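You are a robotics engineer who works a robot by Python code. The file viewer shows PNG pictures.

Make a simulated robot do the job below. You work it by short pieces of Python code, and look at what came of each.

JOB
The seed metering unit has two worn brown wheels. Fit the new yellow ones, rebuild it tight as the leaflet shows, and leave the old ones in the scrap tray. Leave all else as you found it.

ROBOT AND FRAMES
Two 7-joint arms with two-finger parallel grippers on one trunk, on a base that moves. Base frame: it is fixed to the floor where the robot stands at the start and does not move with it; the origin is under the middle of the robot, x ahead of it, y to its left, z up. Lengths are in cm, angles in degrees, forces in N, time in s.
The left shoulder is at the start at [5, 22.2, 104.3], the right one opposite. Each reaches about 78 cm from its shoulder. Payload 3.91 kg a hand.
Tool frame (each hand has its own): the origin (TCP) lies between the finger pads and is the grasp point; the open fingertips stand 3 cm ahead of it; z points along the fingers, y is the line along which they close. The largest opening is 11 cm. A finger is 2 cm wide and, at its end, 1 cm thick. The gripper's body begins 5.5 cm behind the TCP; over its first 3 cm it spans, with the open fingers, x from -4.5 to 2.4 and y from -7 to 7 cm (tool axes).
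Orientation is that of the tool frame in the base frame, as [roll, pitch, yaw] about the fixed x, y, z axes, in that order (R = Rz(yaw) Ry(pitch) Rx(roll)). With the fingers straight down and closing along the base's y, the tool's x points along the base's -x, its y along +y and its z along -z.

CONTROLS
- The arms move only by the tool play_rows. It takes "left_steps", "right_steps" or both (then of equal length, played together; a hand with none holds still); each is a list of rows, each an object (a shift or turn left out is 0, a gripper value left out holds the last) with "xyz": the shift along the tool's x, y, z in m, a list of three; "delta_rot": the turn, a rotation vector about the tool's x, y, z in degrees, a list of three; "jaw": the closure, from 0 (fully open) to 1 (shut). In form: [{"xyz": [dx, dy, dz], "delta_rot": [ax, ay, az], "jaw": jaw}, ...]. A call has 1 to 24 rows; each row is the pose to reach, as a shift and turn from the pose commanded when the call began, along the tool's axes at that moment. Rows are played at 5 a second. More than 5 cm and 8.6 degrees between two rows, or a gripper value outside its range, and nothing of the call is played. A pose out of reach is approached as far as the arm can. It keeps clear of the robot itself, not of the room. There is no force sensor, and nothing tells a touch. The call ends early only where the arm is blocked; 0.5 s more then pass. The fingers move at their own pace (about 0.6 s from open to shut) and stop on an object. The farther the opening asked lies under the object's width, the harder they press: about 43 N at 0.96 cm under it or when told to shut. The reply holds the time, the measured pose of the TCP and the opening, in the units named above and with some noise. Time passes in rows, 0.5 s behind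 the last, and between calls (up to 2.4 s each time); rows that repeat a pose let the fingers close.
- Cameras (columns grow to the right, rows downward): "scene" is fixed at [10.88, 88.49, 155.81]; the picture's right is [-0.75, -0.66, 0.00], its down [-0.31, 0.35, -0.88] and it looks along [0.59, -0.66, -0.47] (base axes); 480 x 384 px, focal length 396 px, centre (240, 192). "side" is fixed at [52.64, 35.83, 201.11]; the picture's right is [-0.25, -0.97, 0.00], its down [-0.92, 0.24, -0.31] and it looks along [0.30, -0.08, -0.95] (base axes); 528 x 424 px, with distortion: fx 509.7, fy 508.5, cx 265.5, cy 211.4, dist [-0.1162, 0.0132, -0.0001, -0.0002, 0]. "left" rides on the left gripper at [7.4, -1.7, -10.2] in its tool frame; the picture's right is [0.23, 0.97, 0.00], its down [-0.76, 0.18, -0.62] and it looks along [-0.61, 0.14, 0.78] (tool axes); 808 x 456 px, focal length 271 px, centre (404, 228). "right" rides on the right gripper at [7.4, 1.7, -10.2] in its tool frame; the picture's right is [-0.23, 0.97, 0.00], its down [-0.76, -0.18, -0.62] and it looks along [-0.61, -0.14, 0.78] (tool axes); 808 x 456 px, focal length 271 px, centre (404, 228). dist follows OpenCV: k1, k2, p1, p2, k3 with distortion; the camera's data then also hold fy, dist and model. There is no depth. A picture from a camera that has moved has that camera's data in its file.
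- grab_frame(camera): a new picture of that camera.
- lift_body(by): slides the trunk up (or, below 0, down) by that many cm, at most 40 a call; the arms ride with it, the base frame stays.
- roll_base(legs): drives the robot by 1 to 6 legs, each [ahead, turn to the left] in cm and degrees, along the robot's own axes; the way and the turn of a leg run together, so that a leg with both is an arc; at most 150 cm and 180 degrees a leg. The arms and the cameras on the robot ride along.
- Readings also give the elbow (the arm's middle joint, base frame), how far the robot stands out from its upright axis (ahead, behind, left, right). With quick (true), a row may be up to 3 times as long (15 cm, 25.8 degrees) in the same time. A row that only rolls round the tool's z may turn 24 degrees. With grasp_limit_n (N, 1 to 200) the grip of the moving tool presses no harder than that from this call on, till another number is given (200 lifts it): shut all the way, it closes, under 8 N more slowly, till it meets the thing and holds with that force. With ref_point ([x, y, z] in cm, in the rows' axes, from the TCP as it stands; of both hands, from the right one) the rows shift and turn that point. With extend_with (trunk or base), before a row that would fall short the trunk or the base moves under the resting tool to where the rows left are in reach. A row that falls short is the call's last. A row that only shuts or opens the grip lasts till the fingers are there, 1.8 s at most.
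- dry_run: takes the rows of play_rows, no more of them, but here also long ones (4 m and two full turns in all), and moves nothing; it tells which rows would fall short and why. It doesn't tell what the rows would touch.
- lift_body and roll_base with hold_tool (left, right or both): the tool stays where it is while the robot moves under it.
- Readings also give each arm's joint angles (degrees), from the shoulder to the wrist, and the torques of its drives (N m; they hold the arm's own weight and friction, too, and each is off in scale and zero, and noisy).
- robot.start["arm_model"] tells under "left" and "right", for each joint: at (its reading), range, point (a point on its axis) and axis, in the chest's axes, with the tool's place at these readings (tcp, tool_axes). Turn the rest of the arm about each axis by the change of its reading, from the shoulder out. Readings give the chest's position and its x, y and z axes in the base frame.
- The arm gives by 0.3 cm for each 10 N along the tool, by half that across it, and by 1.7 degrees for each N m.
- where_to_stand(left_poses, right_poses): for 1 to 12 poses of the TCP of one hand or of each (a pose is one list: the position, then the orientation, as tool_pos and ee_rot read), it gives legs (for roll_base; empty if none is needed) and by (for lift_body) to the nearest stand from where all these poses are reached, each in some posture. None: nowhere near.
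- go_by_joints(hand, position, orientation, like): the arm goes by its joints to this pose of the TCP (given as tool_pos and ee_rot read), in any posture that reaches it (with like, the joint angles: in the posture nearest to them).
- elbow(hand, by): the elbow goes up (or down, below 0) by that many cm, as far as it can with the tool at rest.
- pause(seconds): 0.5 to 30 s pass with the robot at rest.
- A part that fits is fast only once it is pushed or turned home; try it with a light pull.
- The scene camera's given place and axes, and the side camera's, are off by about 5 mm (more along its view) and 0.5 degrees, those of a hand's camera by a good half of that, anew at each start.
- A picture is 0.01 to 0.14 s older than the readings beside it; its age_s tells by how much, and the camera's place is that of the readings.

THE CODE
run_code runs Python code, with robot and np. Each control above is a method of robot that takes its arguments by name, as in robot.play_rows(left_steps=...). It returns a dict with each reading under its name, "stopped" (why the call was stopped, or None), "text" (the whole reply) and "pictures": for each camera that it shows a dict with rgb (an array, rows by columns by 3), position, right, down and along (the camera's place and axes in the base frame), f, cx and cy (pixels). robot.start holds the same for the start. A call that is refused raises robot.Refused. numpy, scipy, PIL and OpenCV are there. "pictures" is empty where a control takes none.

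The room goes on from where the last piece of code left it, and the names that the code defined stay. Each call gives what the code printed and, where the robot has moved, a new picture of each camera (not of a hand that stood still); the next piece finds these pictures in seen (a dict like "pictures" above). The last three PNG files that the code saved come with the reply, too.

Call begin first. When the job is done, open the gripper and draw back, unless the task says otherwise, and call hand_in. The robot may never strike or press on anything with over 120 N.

Request:
begin()

```text
The code runs in /workdir/runs/start0.
time: 0.0
left_tool_pos: [25.48, 22.69, 124.18]
left_ee_rot: [-179.9, 0.0, -180.0]
left_width: 10.99
left_joint angles: [1.5, 144.2, 45.7, 90.8, -25.5, 115.2, -139.4]
left_joint torques: [3.82, 3.86, 2.04, -4.58, 0.02, -0.03, 0.1]
left_elbow: [5.94, 38.72, 129.49]
right_tool_pos: [39.82, -6.68, 117.66]
right_ee_rot: [180.0, 0.1, -179.9]
right_width: 10.99
right_joint angles: [131.0, 16.5, -86.6, 70.6, -55.1, 115.2, -116.6]
right_joint torques: [11.54, 1.09, 4.88, -2.54, -0.1, 0.03, -0.07]
right_elbow: [26.56, -28.79, 123.53]
trunk travel left (down, up): [-28.5, 19.8]
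robot x, y, heading: [0.09, 0.0, 0.1]
stands out: [44.4, 29.3, 46.0, 35.1]
chest position: [0.01, -0.06, 104.29]
chest axes: [[1.0, 0.0, 0.0], [0.0, 1.0, 0.0], [0.0, 0.0, 1.0]]
at 0 s; pictures: scene, right, left, side
```

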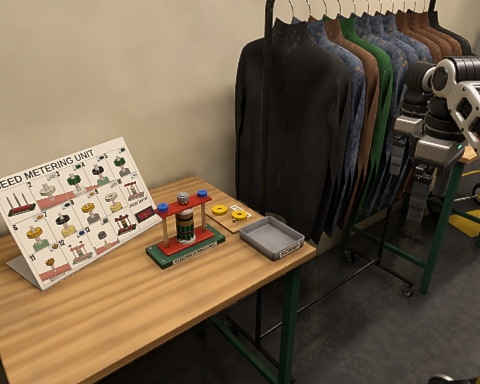

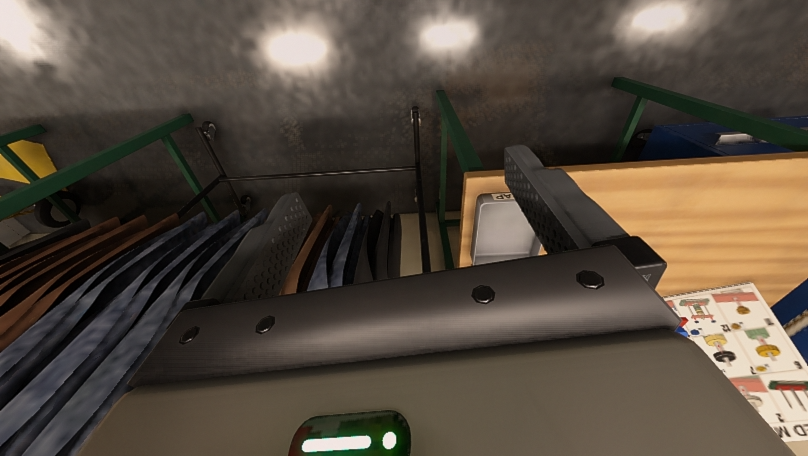

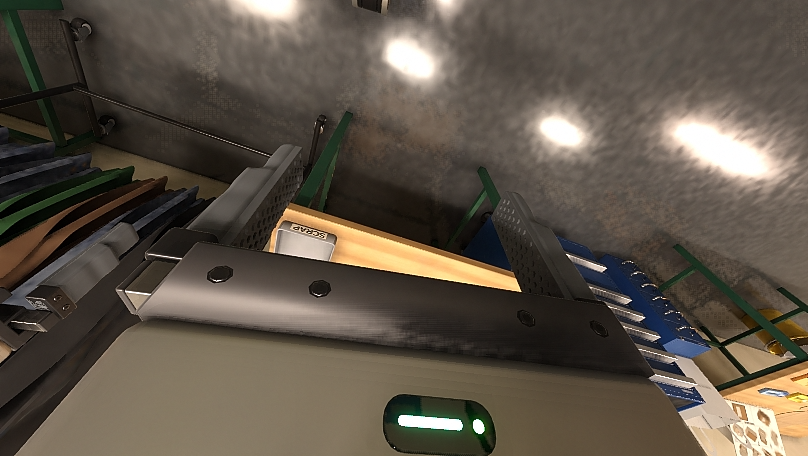

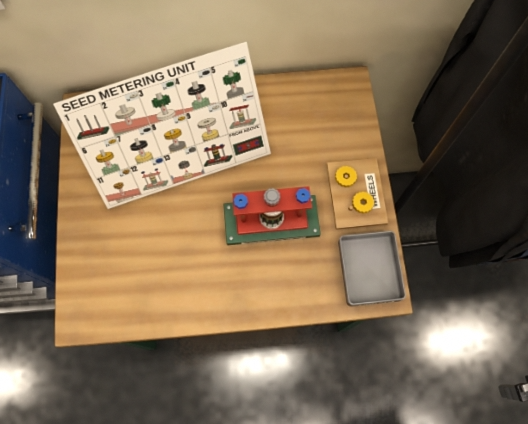

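```python
from PIL import Image
import json
print(robot.start.keys())
for k,v in robot.start['pictures'].items():
    print(k,{a:(b if a!='rgb' else b.shape) for a,b in v.items()})
print(json.dumps(robot.start['arm_model'],default=str))
def crop(img,box,s,name):
    im=Image.fromarray(img).crop(box); im=im.resize((im.width*s,im.height*s),Image.LANCZOS); im.save(name)
P=robot.start['pictures']
crop(P['side']['rgb'],(40,30,290,220),5,'a.png')
crop(P['scene']['rgb'],(0,125,320,300),4,'b.png')
crop(P['side']['rgb'],(210,150,420,320),5,'c.png')
```

```text
dict_keys(['stopped', 'text', 'time', 'left_tool_pos', 'left_ee_rot', 'left_width', 'left_joint angles', 'left_joint torques', 'left_elbow', 'right_tool_pos', 'right_ee_rot', 'right_width', 'right_joint angles', 'right_joint torques', 'right_elbow', 'trunk travel left (down, up)', 'robot x, y, heading', 'stands out', 'chest position', 'chest axes', 'pictures', 'arm_model'])
scene {'position': array([ 10.88,  88.49, 155.81]), 'right': array([-0.7493, -0.6623,  0.    ]), 'down': array([-0.3088,  0.3494, -0.8846]), 'along': array([ 0.5858, -0.6628, -0.4663]), 'f': 396.5, 'cx': 240.0, 'cy': 192.0, 'age_s': 0.016, 'rgb': (384, 480, 3)}
right {'position': array([ 32.42,  -4.82, 127.91]), 'right': array([2.267e-01, 9.739e-01, 9.000e-04]), 'down': array([ 0.762 , -0.178 ,  0.6227]), 'along': array([ 0.6067, -0.1405, -0.7825]), 'f': 271.0, 'cx': 404.0, 'cy': 228.0, 'age_s': 0.04, 'rgb': (456, 808, 3)}
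left {'position': array([ 18.12,  20.76, 134.35]), 'right': array([-0.2278,  0.9737, -0.0016]), 'down': array([0.7623, 0.1793, 0.6219]), 'along': array([ 0.6058,  0.1405, -0.7831]), 'f': 271.0, 'cx': 404.0, 'cy': 228.0, 'age_s': 0.023, 'rgb': (456, 808, 3)}
side {'position': array([ 52.64,  35.83, 201.11]), 'right': array([-0.2533, -0.9674,  0.    ]), 'down': array([-0.9211,  0.2412, -0.3057]), 'along': array([ 0.2958, -0.0775, -0.9521]), 'f': 509.7, 'cx': 265.5, 'cy': 211.4, 'fy': 508.5, 'dist': array([-1.162e-01,  1.320e-02, -1.000e-04, -2.000e-04,  0.000e+00]), 'model': 'radial', 'age_s': 0.03, 'rgb': (424, 528, 3)}
{"left": {"at": [1.49, 144.18, 45.7, 90.82, -25.53, 115.16, -139.42], "range": [[-66.0, 170.0], [-23.0, 147.0], [-147.0, 147.0], [2.0, 144.0], [-164.0, 164.0], [-115.0, 115.0], [-172.0, 172.0]], "point": [[5.0, 15.78, 0.0], [5.0, 22.22, 0.0], [4.81, 27.45, 7.24], [5.75, 38.48, 25.0], [12.06, 34.21, 30.55], [25.53, 22.68, 38.87], [25.53, 22.68, 33.37]], "axis": [[0.0, -1.0, 0.0], [0.9997, 0.0, 0.0259], [0.021, -0.5853, -0.8106], [0.7261, 0.5663, -0.3901], [-0.6875, 0.5887, -0.4252], [0.6503, 0.7596, 0.0001], [-0.0001, -0.0001, 1.0]], "slides": [false, false, false, false, false, false, false], "tcp": [25.53, 22.68, 19.87], "tool_axes": [[-1.0, -0.0002, -0.0001], [-0.0002, 1.0, 0.0001], [0.0001, 0.0001, -1.0]]}, "right": {"at": [131.0, 16.46, -86.62, 70.63, -55.12, 115.16, -116.57], "range": [[-66.0, 170.0], [-23.0, 147.0], [-147.0, 147.0], [2.0, 144.0], [-164.0, 164.0], [-115.0, 115.0], [-172.0, 172.0]], "point": [[5.0, -15.78, 0.0], [5.0, -22.22, 0.0], [11.46, -24.75, 5.62], [26.89, -28.74, 19.19], [31.87, -22.45, 24.14], [39.8, -6.6, 32.48], [39.8, -6.6, 26.98]], "axis": [[0.0, -1.0, 0.0], [0.6561, 0.0, -0.7547], [0.7237, -0.2833, 0.6292], [-0.6676, -0.0565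, 0.7424], [0.4049, 0.8092, 0.4257], [-0.8944, 0.4474, 0.0002], [0.0001, 0.0006, -1.0]], "slides": [false, false, false, false, false, false, false], "tcp": [39.8, -6.59, 13.48], "tool_axes": [[-1.0, 0.0001, -0.0001], [0.0001, 1.0, 0.0006], [0.0001, 0.0006, -1.0]]}}
at 0 s; pictures: a.png, b.png, c.png
```

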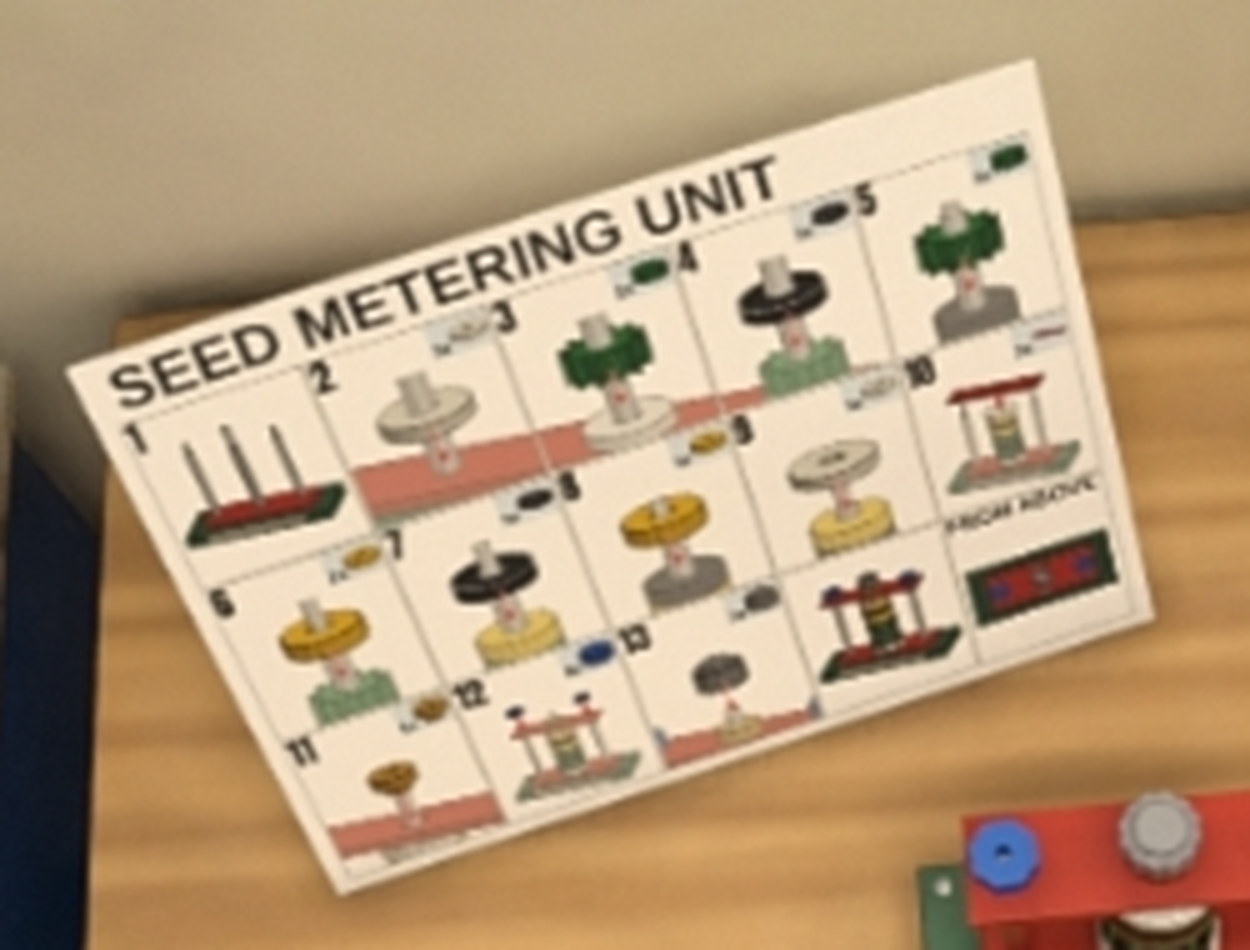

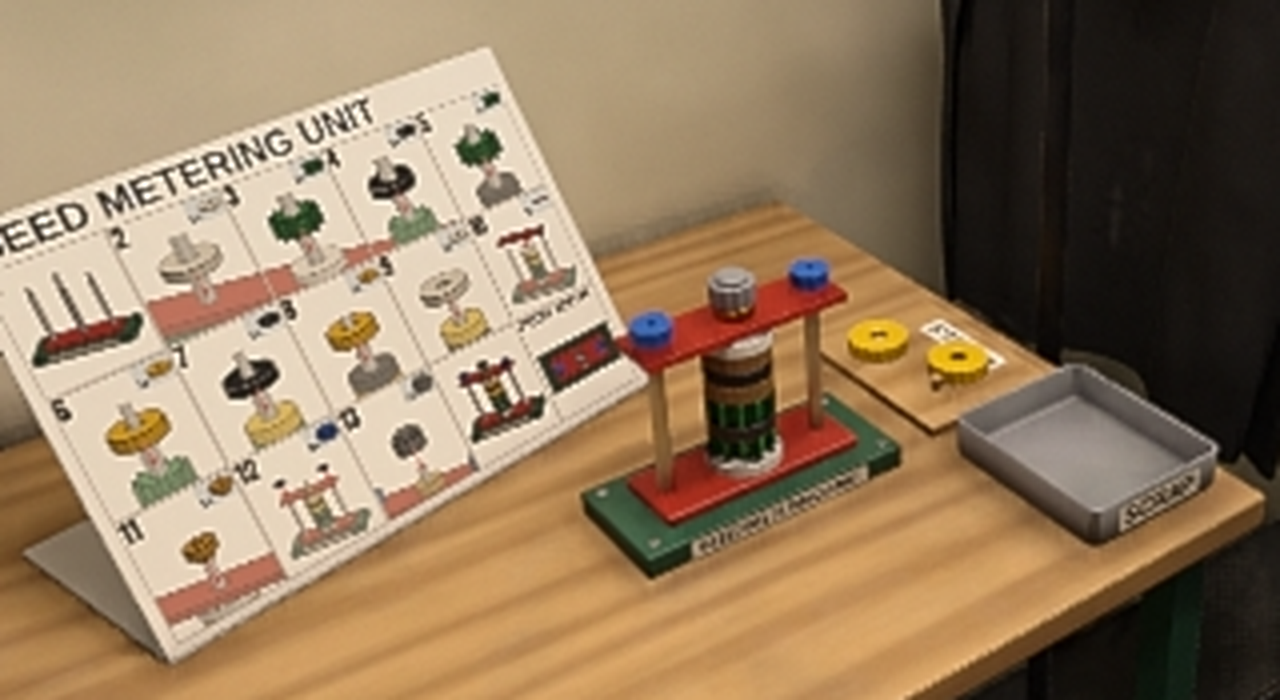

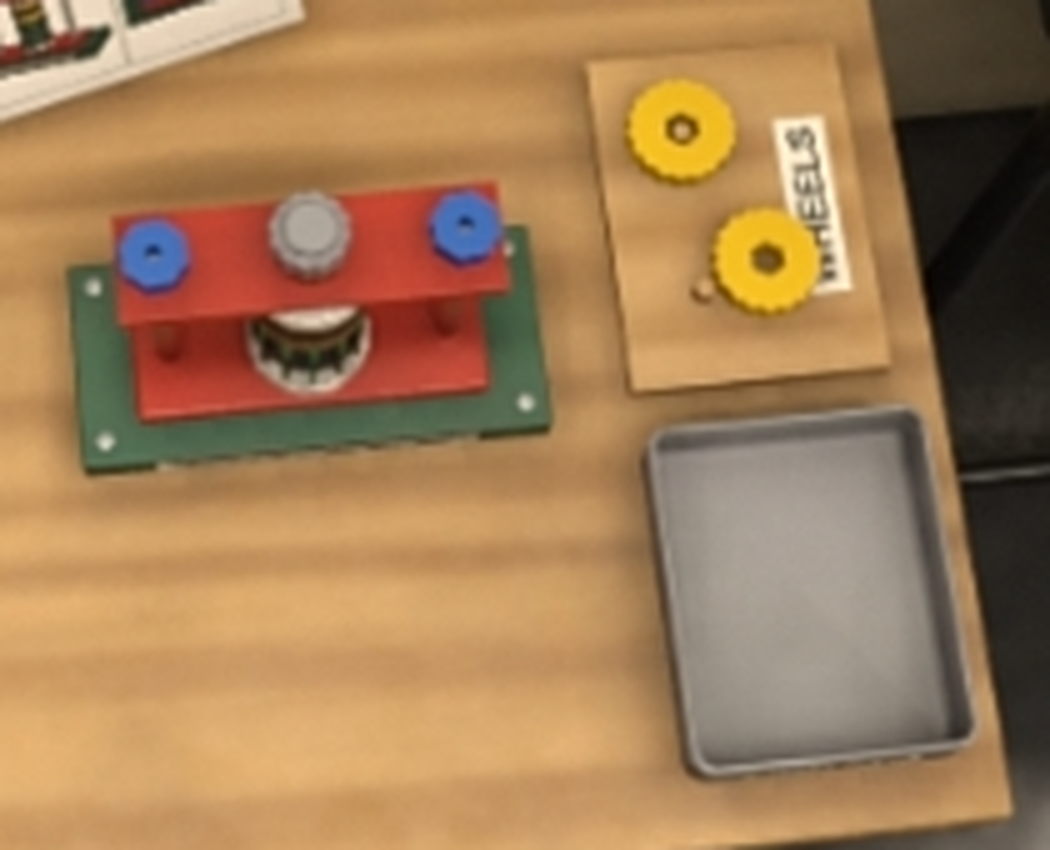

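```python
import cv2
from scipy.spatial.transform import Rotation as Rot
def ray(c,u,v):
    fy=c.get('fy',c['f'])
    if 'dist' in c and c['dist'] is not None:
        K=np.array([[c['f'],0,c['cx']],[0,fy,c['cy']],[0,0,1]])
        p=cv2.undistortPoints(np.array([[[u,v]]],float),K,np.array(c['dist'],float))[0,0]
    else: p=[(u-c['cx'])/c['f'],(v-c['cy'])/fy]
    d=np.array(c['along'])+p[0]*np.array(c['right'])+p[1]*np.array(c['down'])
    return np.array(c['position'],float),d/np.linalg.norm(d)
def proj(c,X):
    X=np.atleast_2d(np.array(X,float))-np.array(c['position'])
    x=X@c['right'];y=X@c['down'];z=X@c['along']
    x=x/z;y=y/z
    if 'dist' in c and c['dist'] is not None:
        k1,k2,p1,p2,k3=c['dist'];r2=x*x+y*y;g=1+k1*r2+k2*r2*r2+k3*r2**3
        x,y=x*g+2*p1*x*y+p2*(r2+2*x*x),y*g+p1*(r2+2*y*y)+2*p2*x*y
    return np.stack([c['cx']+c['f']*x,c['cy']+c.get('fy',c['f'])*y],1)
def tri(obs):
    A=np.zeros((3,3));b=np.zeros(3);R=[ray(*o) for o in obs]
    for p,d in R:
        M=np.eye(3)-np.outer(d,d);A+=M;b+=M@p
    X=np.linalg.solve(A,b)
    return X,[round(float(np.linalg.norm(np.cross(X-p,d))),2) for p,d in R]
def onz(c,u,v,z):
    p,d=ray(c,u,v);return p+d*(z-p[2])/d[2]
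np.set_printoptions(precision=2,suppress=True,linewidth=160)
sc,sd=P['scene'],P['side']
b=lambda u,v:(sc,u/4,125+v/4)
c=lambda u,v:(sd,210+u/5,150+v/5)
for n,o in dict(blueL=[b(651,322),c(153,254)],blueR=[b(809,268),c(466,226)],cap=[b(731,282),c(310,230)],y1=[b(877,334),c(681,130)],y2=[b(957,357),c(767,259)],tablecorner=[b(1264,495),c(1012,812)],baseFL=[b(652,562),c(85,470)],baseFR=[b(900,448),c(550,428)],trayFL=[b(1095,513),c(700,775)],trayBR=[b(1075,367),c(918,408)]).items():
    print(n,*tri(o))
```

```text
blueL [ 87.07  32.62 102.96] [0.62, 0.62]
blueR [ 85.11  19.89 102.74] [0.64, 0.64]
cap [ 86.2   26.23 103.76] [0.63, 0.63]
y1 [91.78  6.38 88.83] [0.72, 0.72]
y2 [84.65  4.32 88.52] [0.72, 0.72]
tablecorner [57.29  0.81 85.93] [0.68, 0.68]
baseFL [82.89 37.59 87.96] [0.64, 0.64]
baseFR [79.51 16.5  88.04] [0.77, 0.77]
trayFL [62.42 14.83 89.53] [0.8, 0.8]
trayBR [75.8  -0.04 89.16] [0.71, 0.71]
at 0 s; pictures: none, as the robot has not moved
```

```python
for n,uv in dict(FL=(55,346),FR=(412,312),BR=(368,67),BL=(64,94),leafBL=(108,208),leafBR=(271,153)).items():
    print(n,onz(sd,*uv,86))
print('leafTR',tri([(sd,246.5,42),(sc,122,136.5)]))
print('leafBL',tri([(sd,108,208.5),(sc,43,291)]))
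print(robot.start['text'])
import inspect
print([m for m in dir(robot) if not m.startswith('_')])
```

```text
FL [69.59 80.24 86.  ]
FR [56.84  0.48 86.  ]
BR [120.51 -10.05  86.  ]
BL [133.31  69.52  86.  ]
leafBL [98.82 62.87 86.  ]
leafBR [102.73  21.31  86.  ]
leafTR (array([117.33,  23.52, 112.68]), [0.62, 0.62])
leafBL (array([98.86, 63.28, 86.67]), [0.65, 0.65])
time: 0.0
left_tool_pos: [25.48, 22.69, 124.18]
left_ee_rot: [-179.9, 0.0, -180.0]
left_width: 10.99
left_joint angles: [1.5, 144.2, 45.7, 90.8, -25.5, 115.2, -139.4]
left_joint torques: [3.82, 3.86, 2.04, -4.58, 0.02, -0.03, 0.1]
left_elbow: [5.94, 38.72, 129.49]
right_tool_pos: [39.82, -6.68, 117.66]
right_ee_rot: [180.0, 0.1, -179.9]
right_width: 10.99
right_joint angles: [131.0, 16.5, -86.6, 70.6, -55.1, 115.2, -116.6]
right_joint torques: [11.54, 1.09, 4.88, -2.54, -0.1, 0.03, -0.07]
right_elbow: [26.56, -28.79, 123.53]
trunk travel left (down, up): [-28.5, 19.8]
robot x, y, heading: [0.09, 0.0, 0.1]
stands out: [44.4, 29.3, 46.0, 35.1]
chest position: [0.01, -0.06, 104.29]
chest axes: [[1.0, 0.0, 0.0], [0.0, 1.0, 0.0], [0.0, 0.0, 1.0]]
['Refused', 'start']
at 0 s; pictures: none, as the robot has not moved
```

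```python
TH=np.radians(-9.1)
U=np.array([np.cos(TH),np.sin(TH),0]);V=np.array([-np.sin(TH),np.cos(TH),0]);Z=np.array([0,0,1.])
RT=np.stack([U,V,Z],1)
def W(p): return RT@np.array(p,float)
def T(p): return RT.T@np.array(p,float)
g=W([12,50,0]);a=np.degrees(np.arctan2(g[1],g[0]));d=np.hypot(g[0],g[1])
print(g,a,d)
r=robot.roll_base(legs=[[0,float(a)],[float(d),0],[0,float(-9.1-a)]])
print(r['text'])
```

```text
[19.76 47.47  0.  ] 67.40426671920419 51.41984052872976
time: 9.4
left_tool_pos: [48.35, 66.98, 124.01]
left_ee_rot: [-180.0, 0.0, 169.9]
left_width: 10.99
left_joint angles: [1.4, 144.3, 45.8, 90.8, -25.5, 115.1, -139.4]
left_joint torques: [3.9, 3.47, 2.04, -4.53, 0.02, -0.08, 0.11]
left_elbow: [31.71, 85.91, 129.11]
right_tool_pos: [57.42, 35.7, 117.65]
right_ee_rot: [180.0, 0.0, 170.0]
right_width: 10.99
right_joint angles: [130.9, 16.4, -86.5, 70.6, -55.1, 115.2, -116.5]
right_joint torques: [11.89, 0.87, 4.94, -2.74, -0.11, 0.09, -0.02]
right_elbow: [40.6, 16.19, 123.32]
trunk travel left (down, up): [-28.5, 19.8]
robot x, y, heading: [19.55, 49.42, -9.9]
stands out: [44.3, 29.3, 45.9, 35.1]
chest position: [19.41, 49.09, 104.25]
chest axes: [[0.9847, -0.1742, 0.0], [0.1742, 0.9847, -0.0001], [0.0, 0.0001, 1.0]]
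at 9 s; pictures: scene, right, left, side
```

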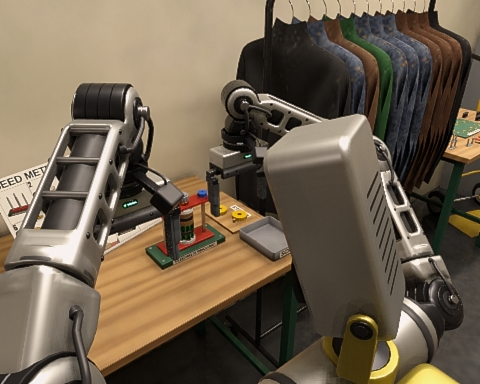

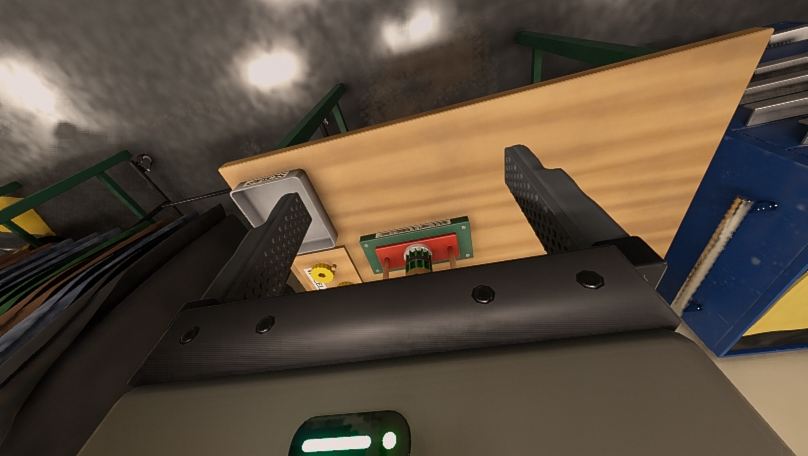

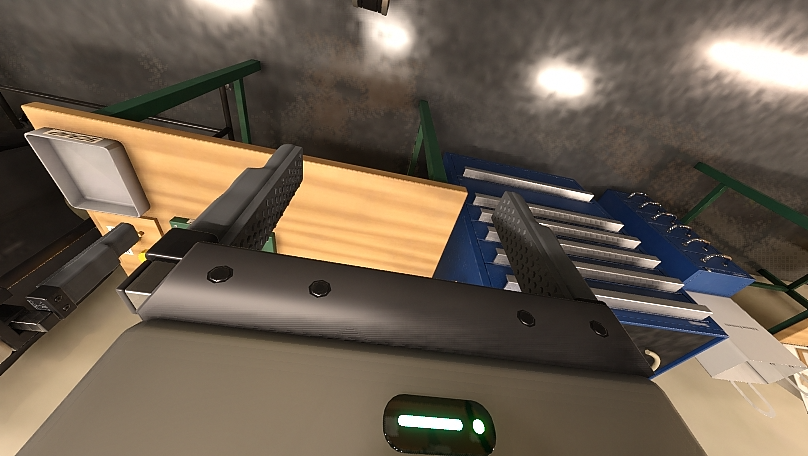

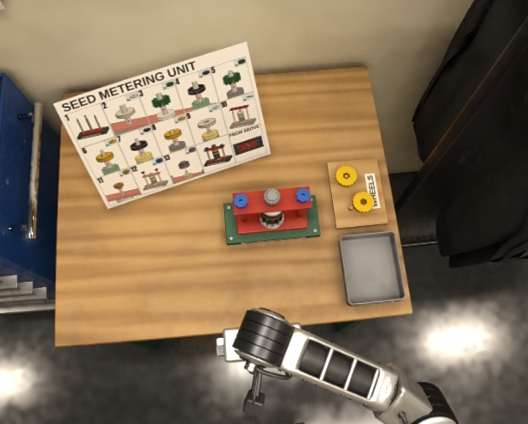

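```python
print(T(onz(seen['right'],341,87,0)),T(onz(seen['right'],520,38,0)),T(onz(seen['left'],256,65,0)),T(onz(seen['left'],424,102,0)),T(onz(seen['left'],370,8,5)))
print(T([19.55,49.42,0]))
def pose(p,yaw=180): 
    w=W(p); return [float(w[0]),float(w[1]),float(w[2]),180.,0.,float(yaw-9.1)]
ps=[pose([81,39.5,110]),pose([81,39.5,95]),pose([90,20,89]),pose([66,17,95]),pose([64,50,89]),pose([81,46,104]),pose([81,39.5,104],90),pose([81,39.5,104],270)]
r=robot.where_to_stand(right_poses=ps);print(r['text'])
```

```text
[61.44 13.92  0.  ] [62.21 87.75  0.  ] [60.66 13.98  0.  ] [59.62 88.15  0.  ] [31.33 59.59  5.  ]
[11.49 51.89  0.  ]
legs: [[30.0, 0.0]]
by: 0.0
at 9 s; pictures: scene, side
```

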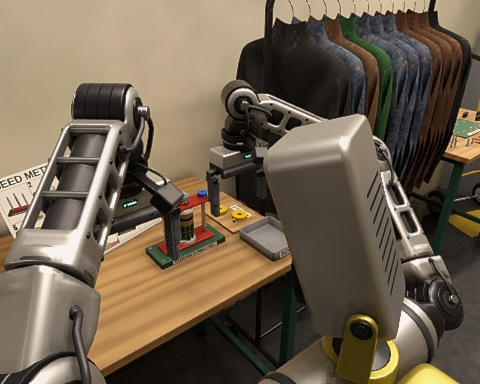

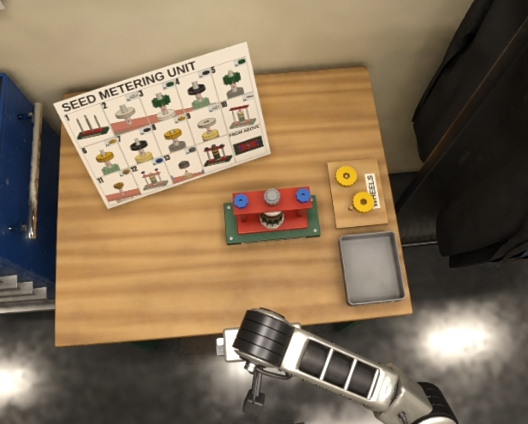

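```python
S={}
def upd(r):
    S.update({k:v for k,v in r.items() if k not in('pictures',)}); return r
def meas(h):
    return np.array(S[h+'_tool_pos'],float),Rot.from_euler('xyz',S[h+'_ee_rot'],degrees=True).as_matrix()
CMD={}
def sync(h=None):
    for k in ([h] if h else ['left','right']): CMD[k]=meas(k)
def st(h):
    p,R=meas(h); e=Rot.from_matrix(RT.T@R).as_euler('xyz',degrees=True)
    s=f"{h} T{T(p)} rot{e} w {S[h+'_width']} q {S[h+'_joint angles']} tq {S[h+'_joint torques']} stop {S['stopped']}"
    if h in CMD: s+=f" err{T(p-CMD[h][0])}"
    print(s)
r=upd(robot.roll_base(legs=[[18,0]]));print(r['text']);sync()
print(T([*S['robot x, y, heading'][:2],0]))
```

```text
time: 10.8
left_tool_pos: [66.66, 63.66, 124.0]
left_ee_rot: [-180.0, -0.2, 169.9]
left_width: 10.99
left_joint angles: [1.4, 144.3, 45.7, 90.8, -25.5, 115.1, -139.4]
left_joint torques: [4.26, 4.38, 2.33, -4.77, 0.08, 0.06, 0.1]
left_elbow: [49.74, 82.76, 129.33]
right_tool_pos: [75.38, 32.34, 117.7]
right_ee_rot: [-179.9, -0.1, 170.0]
right_width: 10.99
right_joint angles: [130.9, 16.4, -86.5, 70.6, -55.1, 115.3, -116.5]
right_joint torques: [11.69, 0.37, 5.06, -2.51, -0.01, 0.15, -0.02]
right_elbow: [58.9, 12.83, 123.1]
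trunk travel left (down, up): [-28.5, 19.8]
robot x, y, heading: [37.01, 45.93, -10.2]
stands out: [44.6, 29.3, 45.9, 35.1]
chest position: [37.44, 45.82, 104.22]
chest axes: [[0.9845, -0.1753, -0.0023], [0.1753, 0.9845, 0.0], [0.0023, -0.0004, 1.0]]
[29.28 51.21  0.  ]
at 11 s; pictures: scene, right, left, side
```

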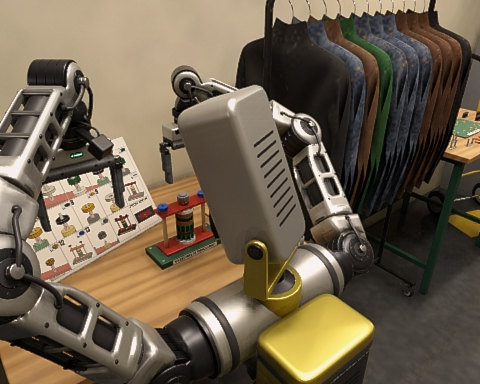

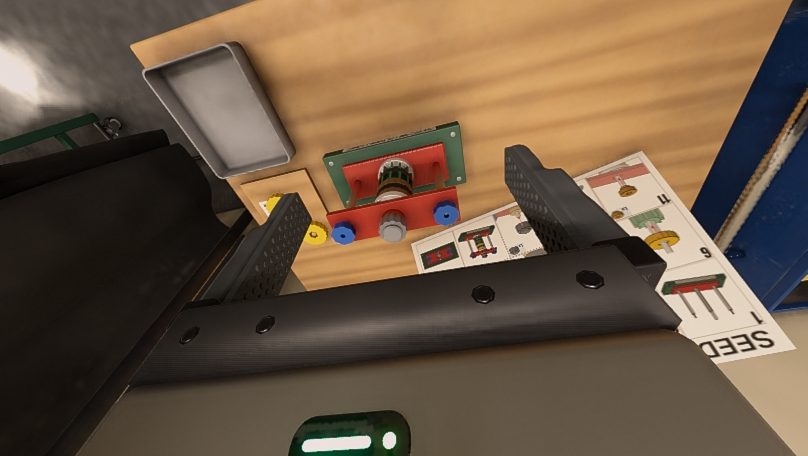

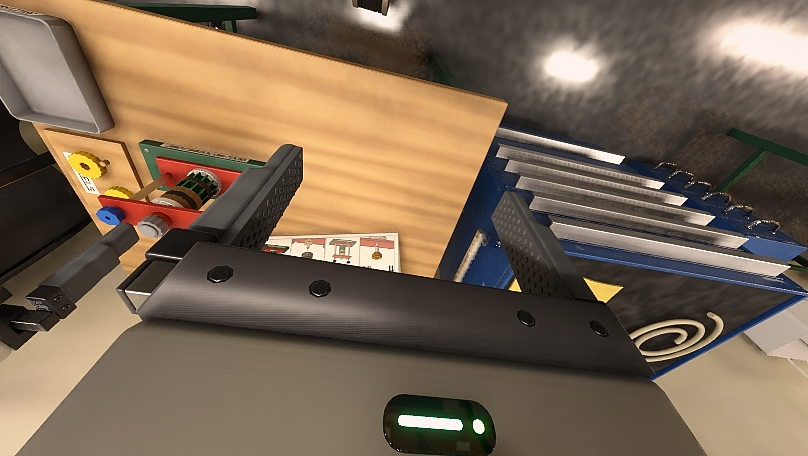

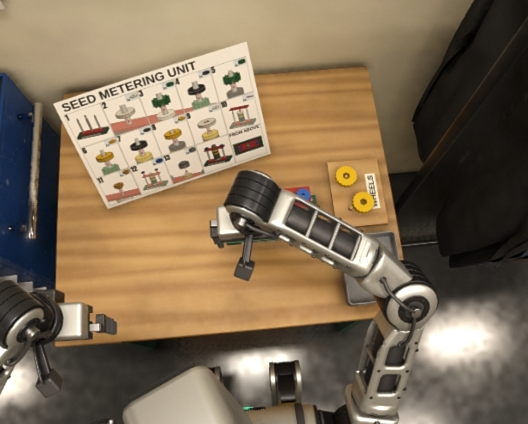

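```python
AM=robot.start['arm_model']
def fk(h,q,full=False):
    m=AM[h];R=np.eye(3);t=np.zeros(3);pts=[]
    for i in range(7):
        a=np.array(m['axis'][i]);a=a/np.linalg.norm(a);p=np.array(m['point'][i])
        pts.append(R@p+t)
        Ri=Rot.from_rotvec(a*np.radians(q[i]-m['at'][i])).as_matrix()
        t=R@(p-Ri@p)+t;R=R@Ri
    C=np.array(S['chest axes']).T;c=np.array(S['chest position'])
    P_=C@(R@np.array(m['tcp'])+t)+c;RR=C@R@np.array(m['tool_axes']).T
    if full: return P_,RR,[C@p+c for p in pts]
    return P_,RR
print(fk('right',S['right_joint angles']),meas('right'))
r=upd(robot.lift_body(by=14));print(r['stopped'])
r=upd(robot.roll_base(legs=[[10,1]]));r=upd(robot.pause(seconds=1));print(r['text']);sync()
print(T([*S['robot x, y, heading'][:2],0]))
```

```text
(array([ 75.47,  32.38, 117.59]), array([[-0.98,  0.17, -0.  ],
       [ 0.17,  0.98,  0.  ],
       [ 0.  , -0.  , -1.  ]])) (array([ 75.38,  32.34, 117.7 ]), array([[-0.98,  0.17, -0.  ],
       [ 0.17,  0.98, -0.  ],
       [ 0.  , -0.  , -1.  ]]))
None
time: 15.7
left_tool_pos: [76.03, 62.5, 138.22]
left_ee_rot: [180.0, -0.1, 171.1]
left_width: 10.99
left_joint angles: [1.4, 144.3, 45.8, 90.6, -25.5, 115.2, -139.4]
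left_joint torques: [3.79, 4.0, 2.02, -4.62, 0.02, -0.03, 0.1]
left_elbow: [59.06, 81.22, 143.27]
right_tool_pos: [85.45, 31.57, 131.68]
right_ee_rot: [-179.9, 0.0, 171.1]
right_width: 10.99
right_joint angles: [131.0, 16.3, -86.5, 70.4, -55.1, 115.3, -116.5]
right_joint torques: [11.88, 0.92, 4.82, -2.41, -0.06, 0.01, -0.03]
right_elbow: [69.51, 11.71, 137.53]
trunk travel left (down, up): [-42.4, 5.9]
robot x, y, heading: [47.12, 44.0, -8.9]
stands out: [44.3, 29.3, 45.9, 35.1]
chest position: [47.21, 44.21, 118.17]
chest axes: [[0.9879, -0.1551, 0.0], [0.1551, 0.9879, 0.0], [0.0, 0.0, 1.0]]
[39.57 50.9   0.  ]
at 16 s; pictures: scene, right, left, side
```

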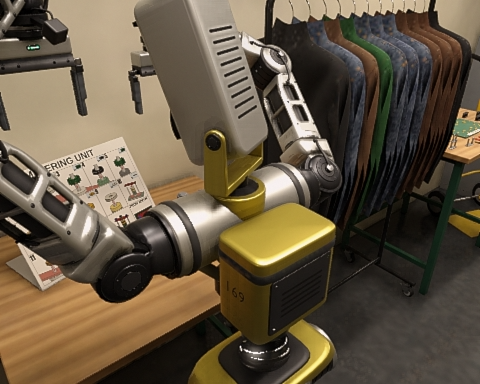

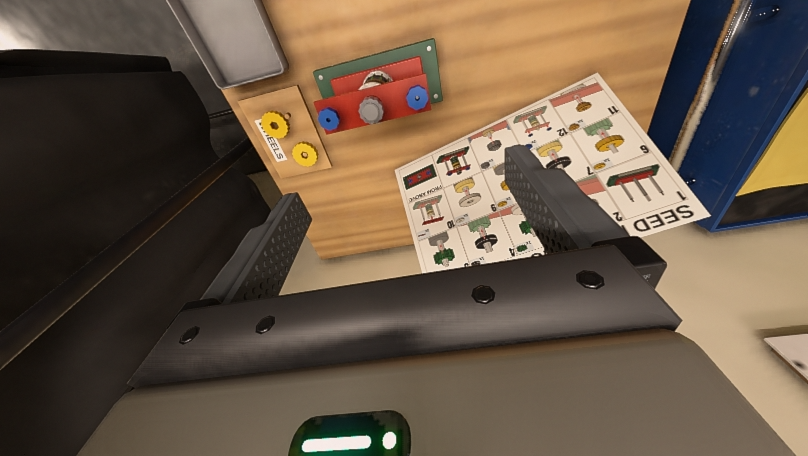

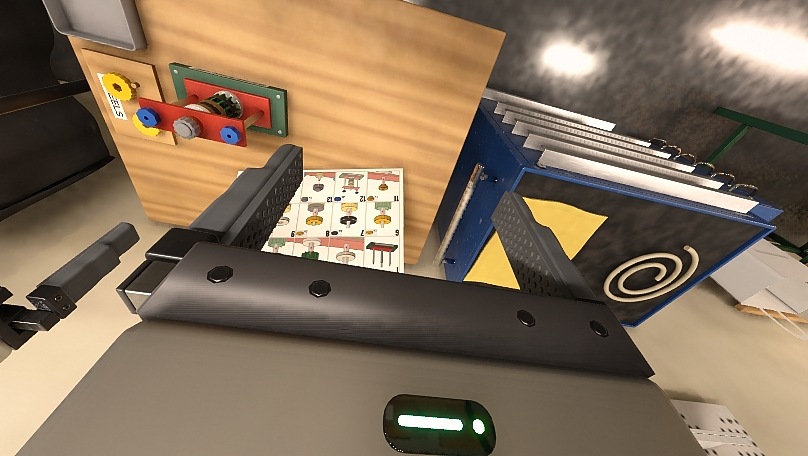

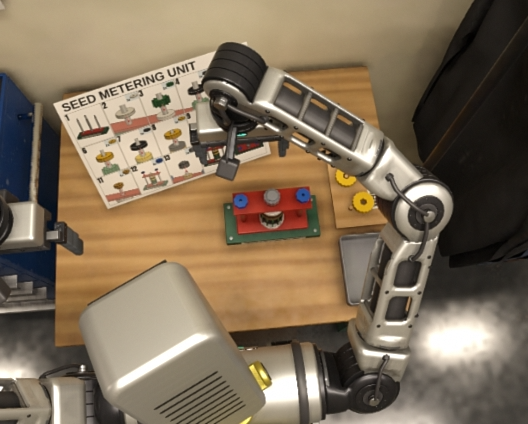

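```python
from scipy.spatial.transform import Slerp
JAW={'left':0.0,'right':0.0}
def ori(yaw=180,tilt=0,tdir=0):
    # fingers down, tool x toward table-heading yaw; then fingers lean by tilt toward heading tdir
    R=Rot.from_euler('xyz',[180,0,yaw],degrees=True).as_matrix()
    t=np.radians(tdir);ax=np.array([np.sin(t),-np.cos(t),0])
    return RT@Rot.from_rotvec(ax*np.radians(tilt)).as_matrix()@R
def rows_from(h,poses):
    p0,R0=CMD[h];rows=[]
    for p,R,j in poses:
        rows.append(dict(xyz=[float(x) for x in R0.T@(p-p0)/100],delta_rot=[float(x) for x in Rot.from_matrix(R0.T@R).as_rotvec(degrees=True)],jaw=float(j)))
    return rows
def play(h,poses,**kw):
    r=None
    for i in range(0,len(poses),24):
        ch=poses[i:i+24]
        r=upd(robot.play_rows(**{h+'_steps':rows_from(h,ch)},**kw))
        CMD[h]=(ch[-1][0].copy(),ch[-1][1].copy());JAW[h]=ch[-1][2]
        if r['stopped']:
            print('STOPPED',r['stopped']);sync(h);break
    return r
def interp(p0,R0,p1,R1,j,step=3.,rstep=7.):
    rv=Rot.from_matrix(R0.T@R1).as_rotvec();n=int(max(1,np.ceil(np.linalg.norm(p1-p0)/step),np.ceil(np.degrees(np.linalg.norm(rv))/rstep)))
    return [(p0+(p1-p0)*k/n,R0@Rot.from_rotvec(rv*k/n).as_matrix(),j) for k in range(1,n+1)]
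def move(h,p=None,R=None,jaw=None,step=3.,rstep=7.,hold=0,**kw):
    p0,R0=CMD[h];p1=p0 if p is None else W(p);R1=R0 if R is None else R;j=JAW[h] if jaw is None else jaw
    ps=interp(p0,R0,p1,R1,j,step,rstep);ps+= [ps[-1]]*hold
    return play(h,ps,**kw)
def dry(h,p,R):
    r=robot.dry_run(**{h+'_steps':rows_from(h,[(W(p),R,JAW[h])])});print(r['text']);return r
def grab(cam):
    r=robot.grab_frame(camera=cam);return r['pictures'][cam]
def view(c,name,box=None,s=2,rot=True):
    im=Image.fromarray(c['rgb'])
    if box: im=im.crop(box)
    im=im.resize((int(im.width*s),int(im.height*s)),Image.LANCZOS)
    if rot: im=im.rotate(180)
    im.save(name)
print(T([98.86,63.28,86.67]),T([117.33,23.52,112.68]))
dry('left',[84,64,113],ori(180,30,14))
```

```text
[87.61 78.12 86.67] [112.13  41.78 112.68]
every row is in reach
at 16 s; pictures: scene, side
```

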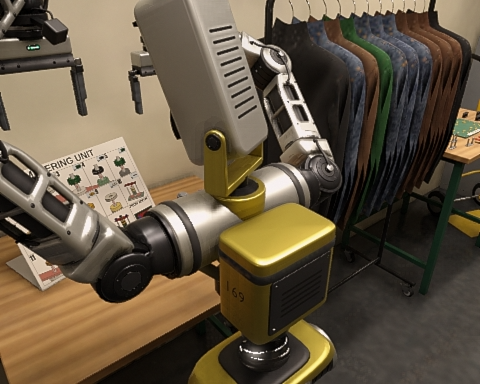

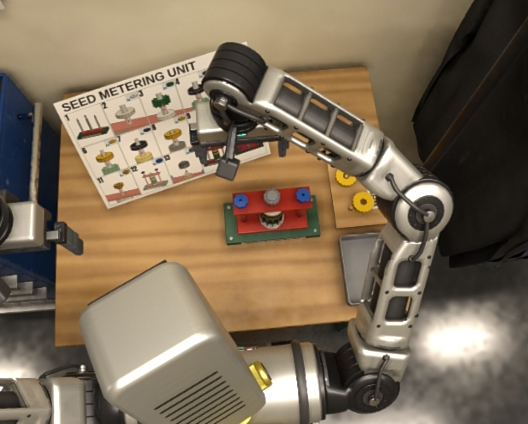

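```python
move('right',[72,35,118],ori(180));st('right');print(T(S['right_elbow']))
move('left',[80,66,122],ori(194,25,14));st('left')
move('left',[90,63,112],ori(194,40,14));st('left');print(T(S['left_elbow']))
c=grab('left');view(c,'a.png',(100,0,708,300),2.5)
```

```text
right T[ 72.1   35.07 118.08] rot[-180.     0.1 -179.9] w 10.99 q [131.4, 46.8, -97.8, 117.5, -54.7, 97.0, -109.0] tq [8.11, -2.51, 5.27, -2.99, 0.0, 0.15, -0.04] stop None err[0.1  0.07 0.08]
[ 61.2    8.65 132.21]
left T[ 80.2   66.05 121.85] rot[-179.9   25.  -166.2] w 10.99 q [-32.1, 144.0, 65.1, 111.9, -68.5, 82.6, -99.9] tq [8.41, 1.57, 3.55, -4.1, -0.44, -0.21, 0.09] stop None err[ 0.2   0.05 -0.15]
left T[ 89.25  63.63 112.45] rot[-179.9   39.3 -165.8] w 10.99 q [-66.1, 146.8, 80.3, 111.0, -109.4, 86.8, -88.3] tq [11.62, 0.43, 5.23, -2.12, -0.72, -0.13, 0.14] stop None err[-0.75  0.63  0.45]
[ 68.4   87.96 128.35]
at 21 s; pictures: scene, right, left, side, a.png
```

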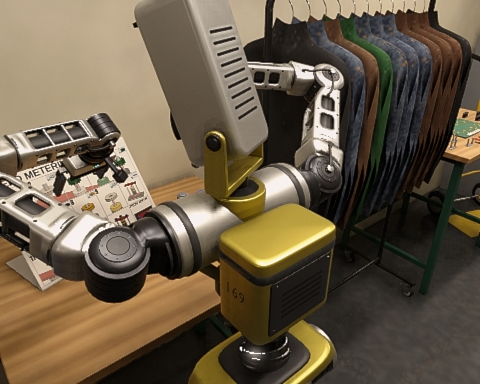

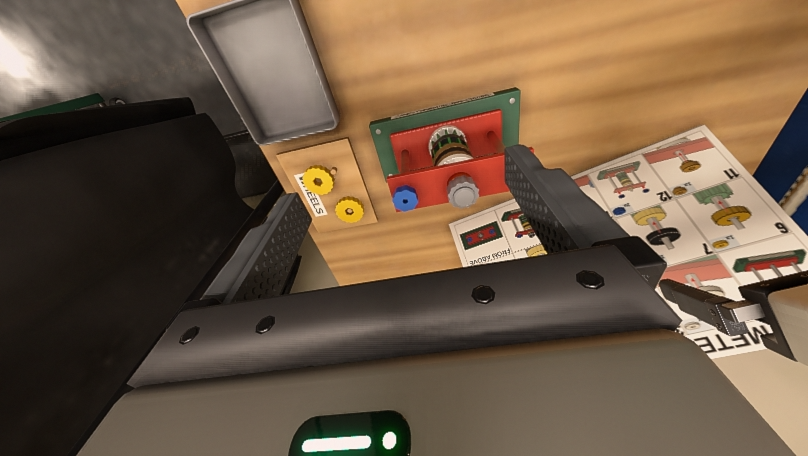

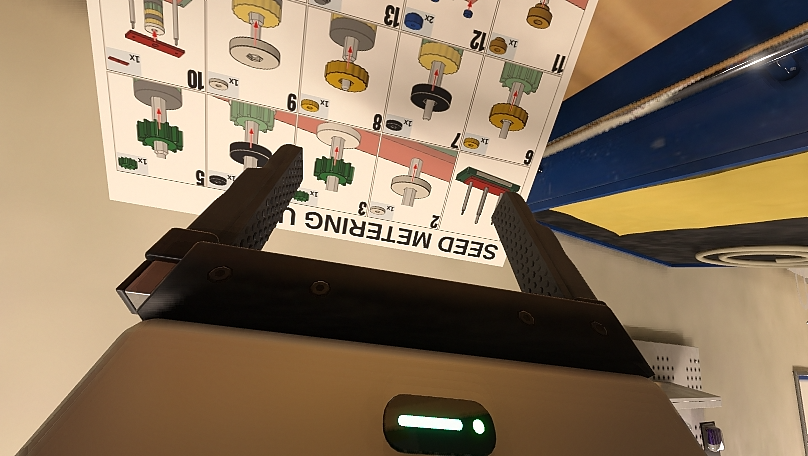

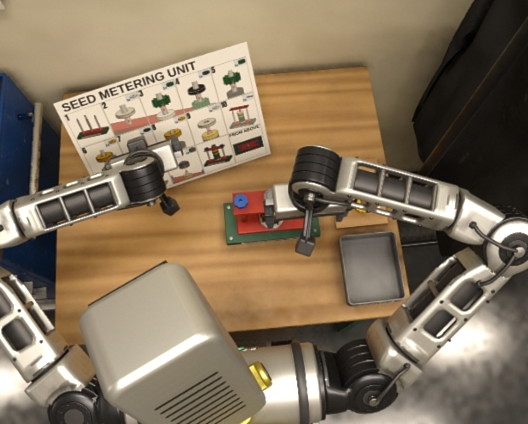

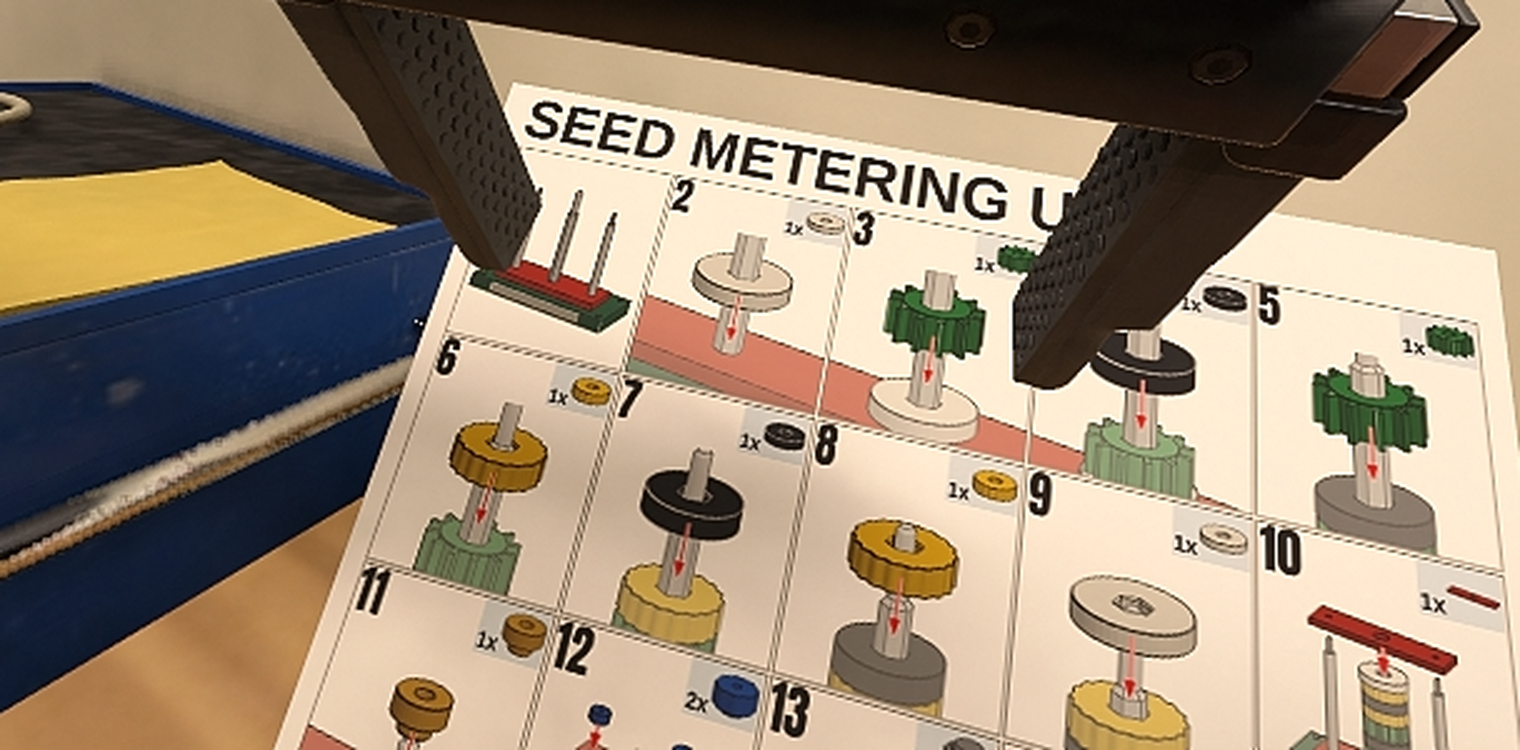

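```python
sync('left')
move('left',[86,60,106],ori(194,22,14));st('left');print(T(S['left_elbow']))
c=grab('left');view(c,'a.png',(50,0,658,300),2.5)
R0=P['right'];
print(T(onz(R0,417,110,5)),T(onz(R0,205,130,5)))
# rack end pole: plane from the scene camera
for z in (150,120,86,20):
    p,d=ray(sc,268,100);print(z)
print([ (T(ray(sc,268,100)[0]+t*ray(sc,268,100)[1])) for t in (100,110,120,130,140)])
for z in (150,130,110,90): print(z,T(onz(sd,413,125,z)),T(onz(sd,440,260,z)))
```

```text
left T[ 88.95  63.47 112.09] rot[-179.5   38.3 -166.2] w 10.99 q [-66.3, 146.5, 80.2, 111.4, -108.8, 86.2, -88.4] tq [11.66, 0.54, 5.44, -1.93, -0.55, -0.12, 0.06] stop None err[2.95 3.47 6.09]
[ 68.34  88.04 128.1 ]
[65.99  3.77  5.  ] [ 67.85 -91.7    5.  ]
150
120
86
20
[array([ 66.91,  22.52, 130.44]), array([ 73.93,  15.86, 127.9 ]), array([ 80.95,   9.2 , 125.37]), array([ 87.96,   2.54, 122.83]), array([ 94.98,  -4.12, 120.29])]
150 [ 71.26  24.52 150.  ] [ 55.61  24.61 150.  ]
130 [ 81.02  17.01 130.  ] [ 59.25  17.14 130.  ]
110 [ 90.78   9.51 110.  ] [ 62.89   9.67 110.  ]
90 [100.54   2.    90.  ] [66.52  2.2  90.  ]
at 22 s; pictures: scene, left, side, a.png
```

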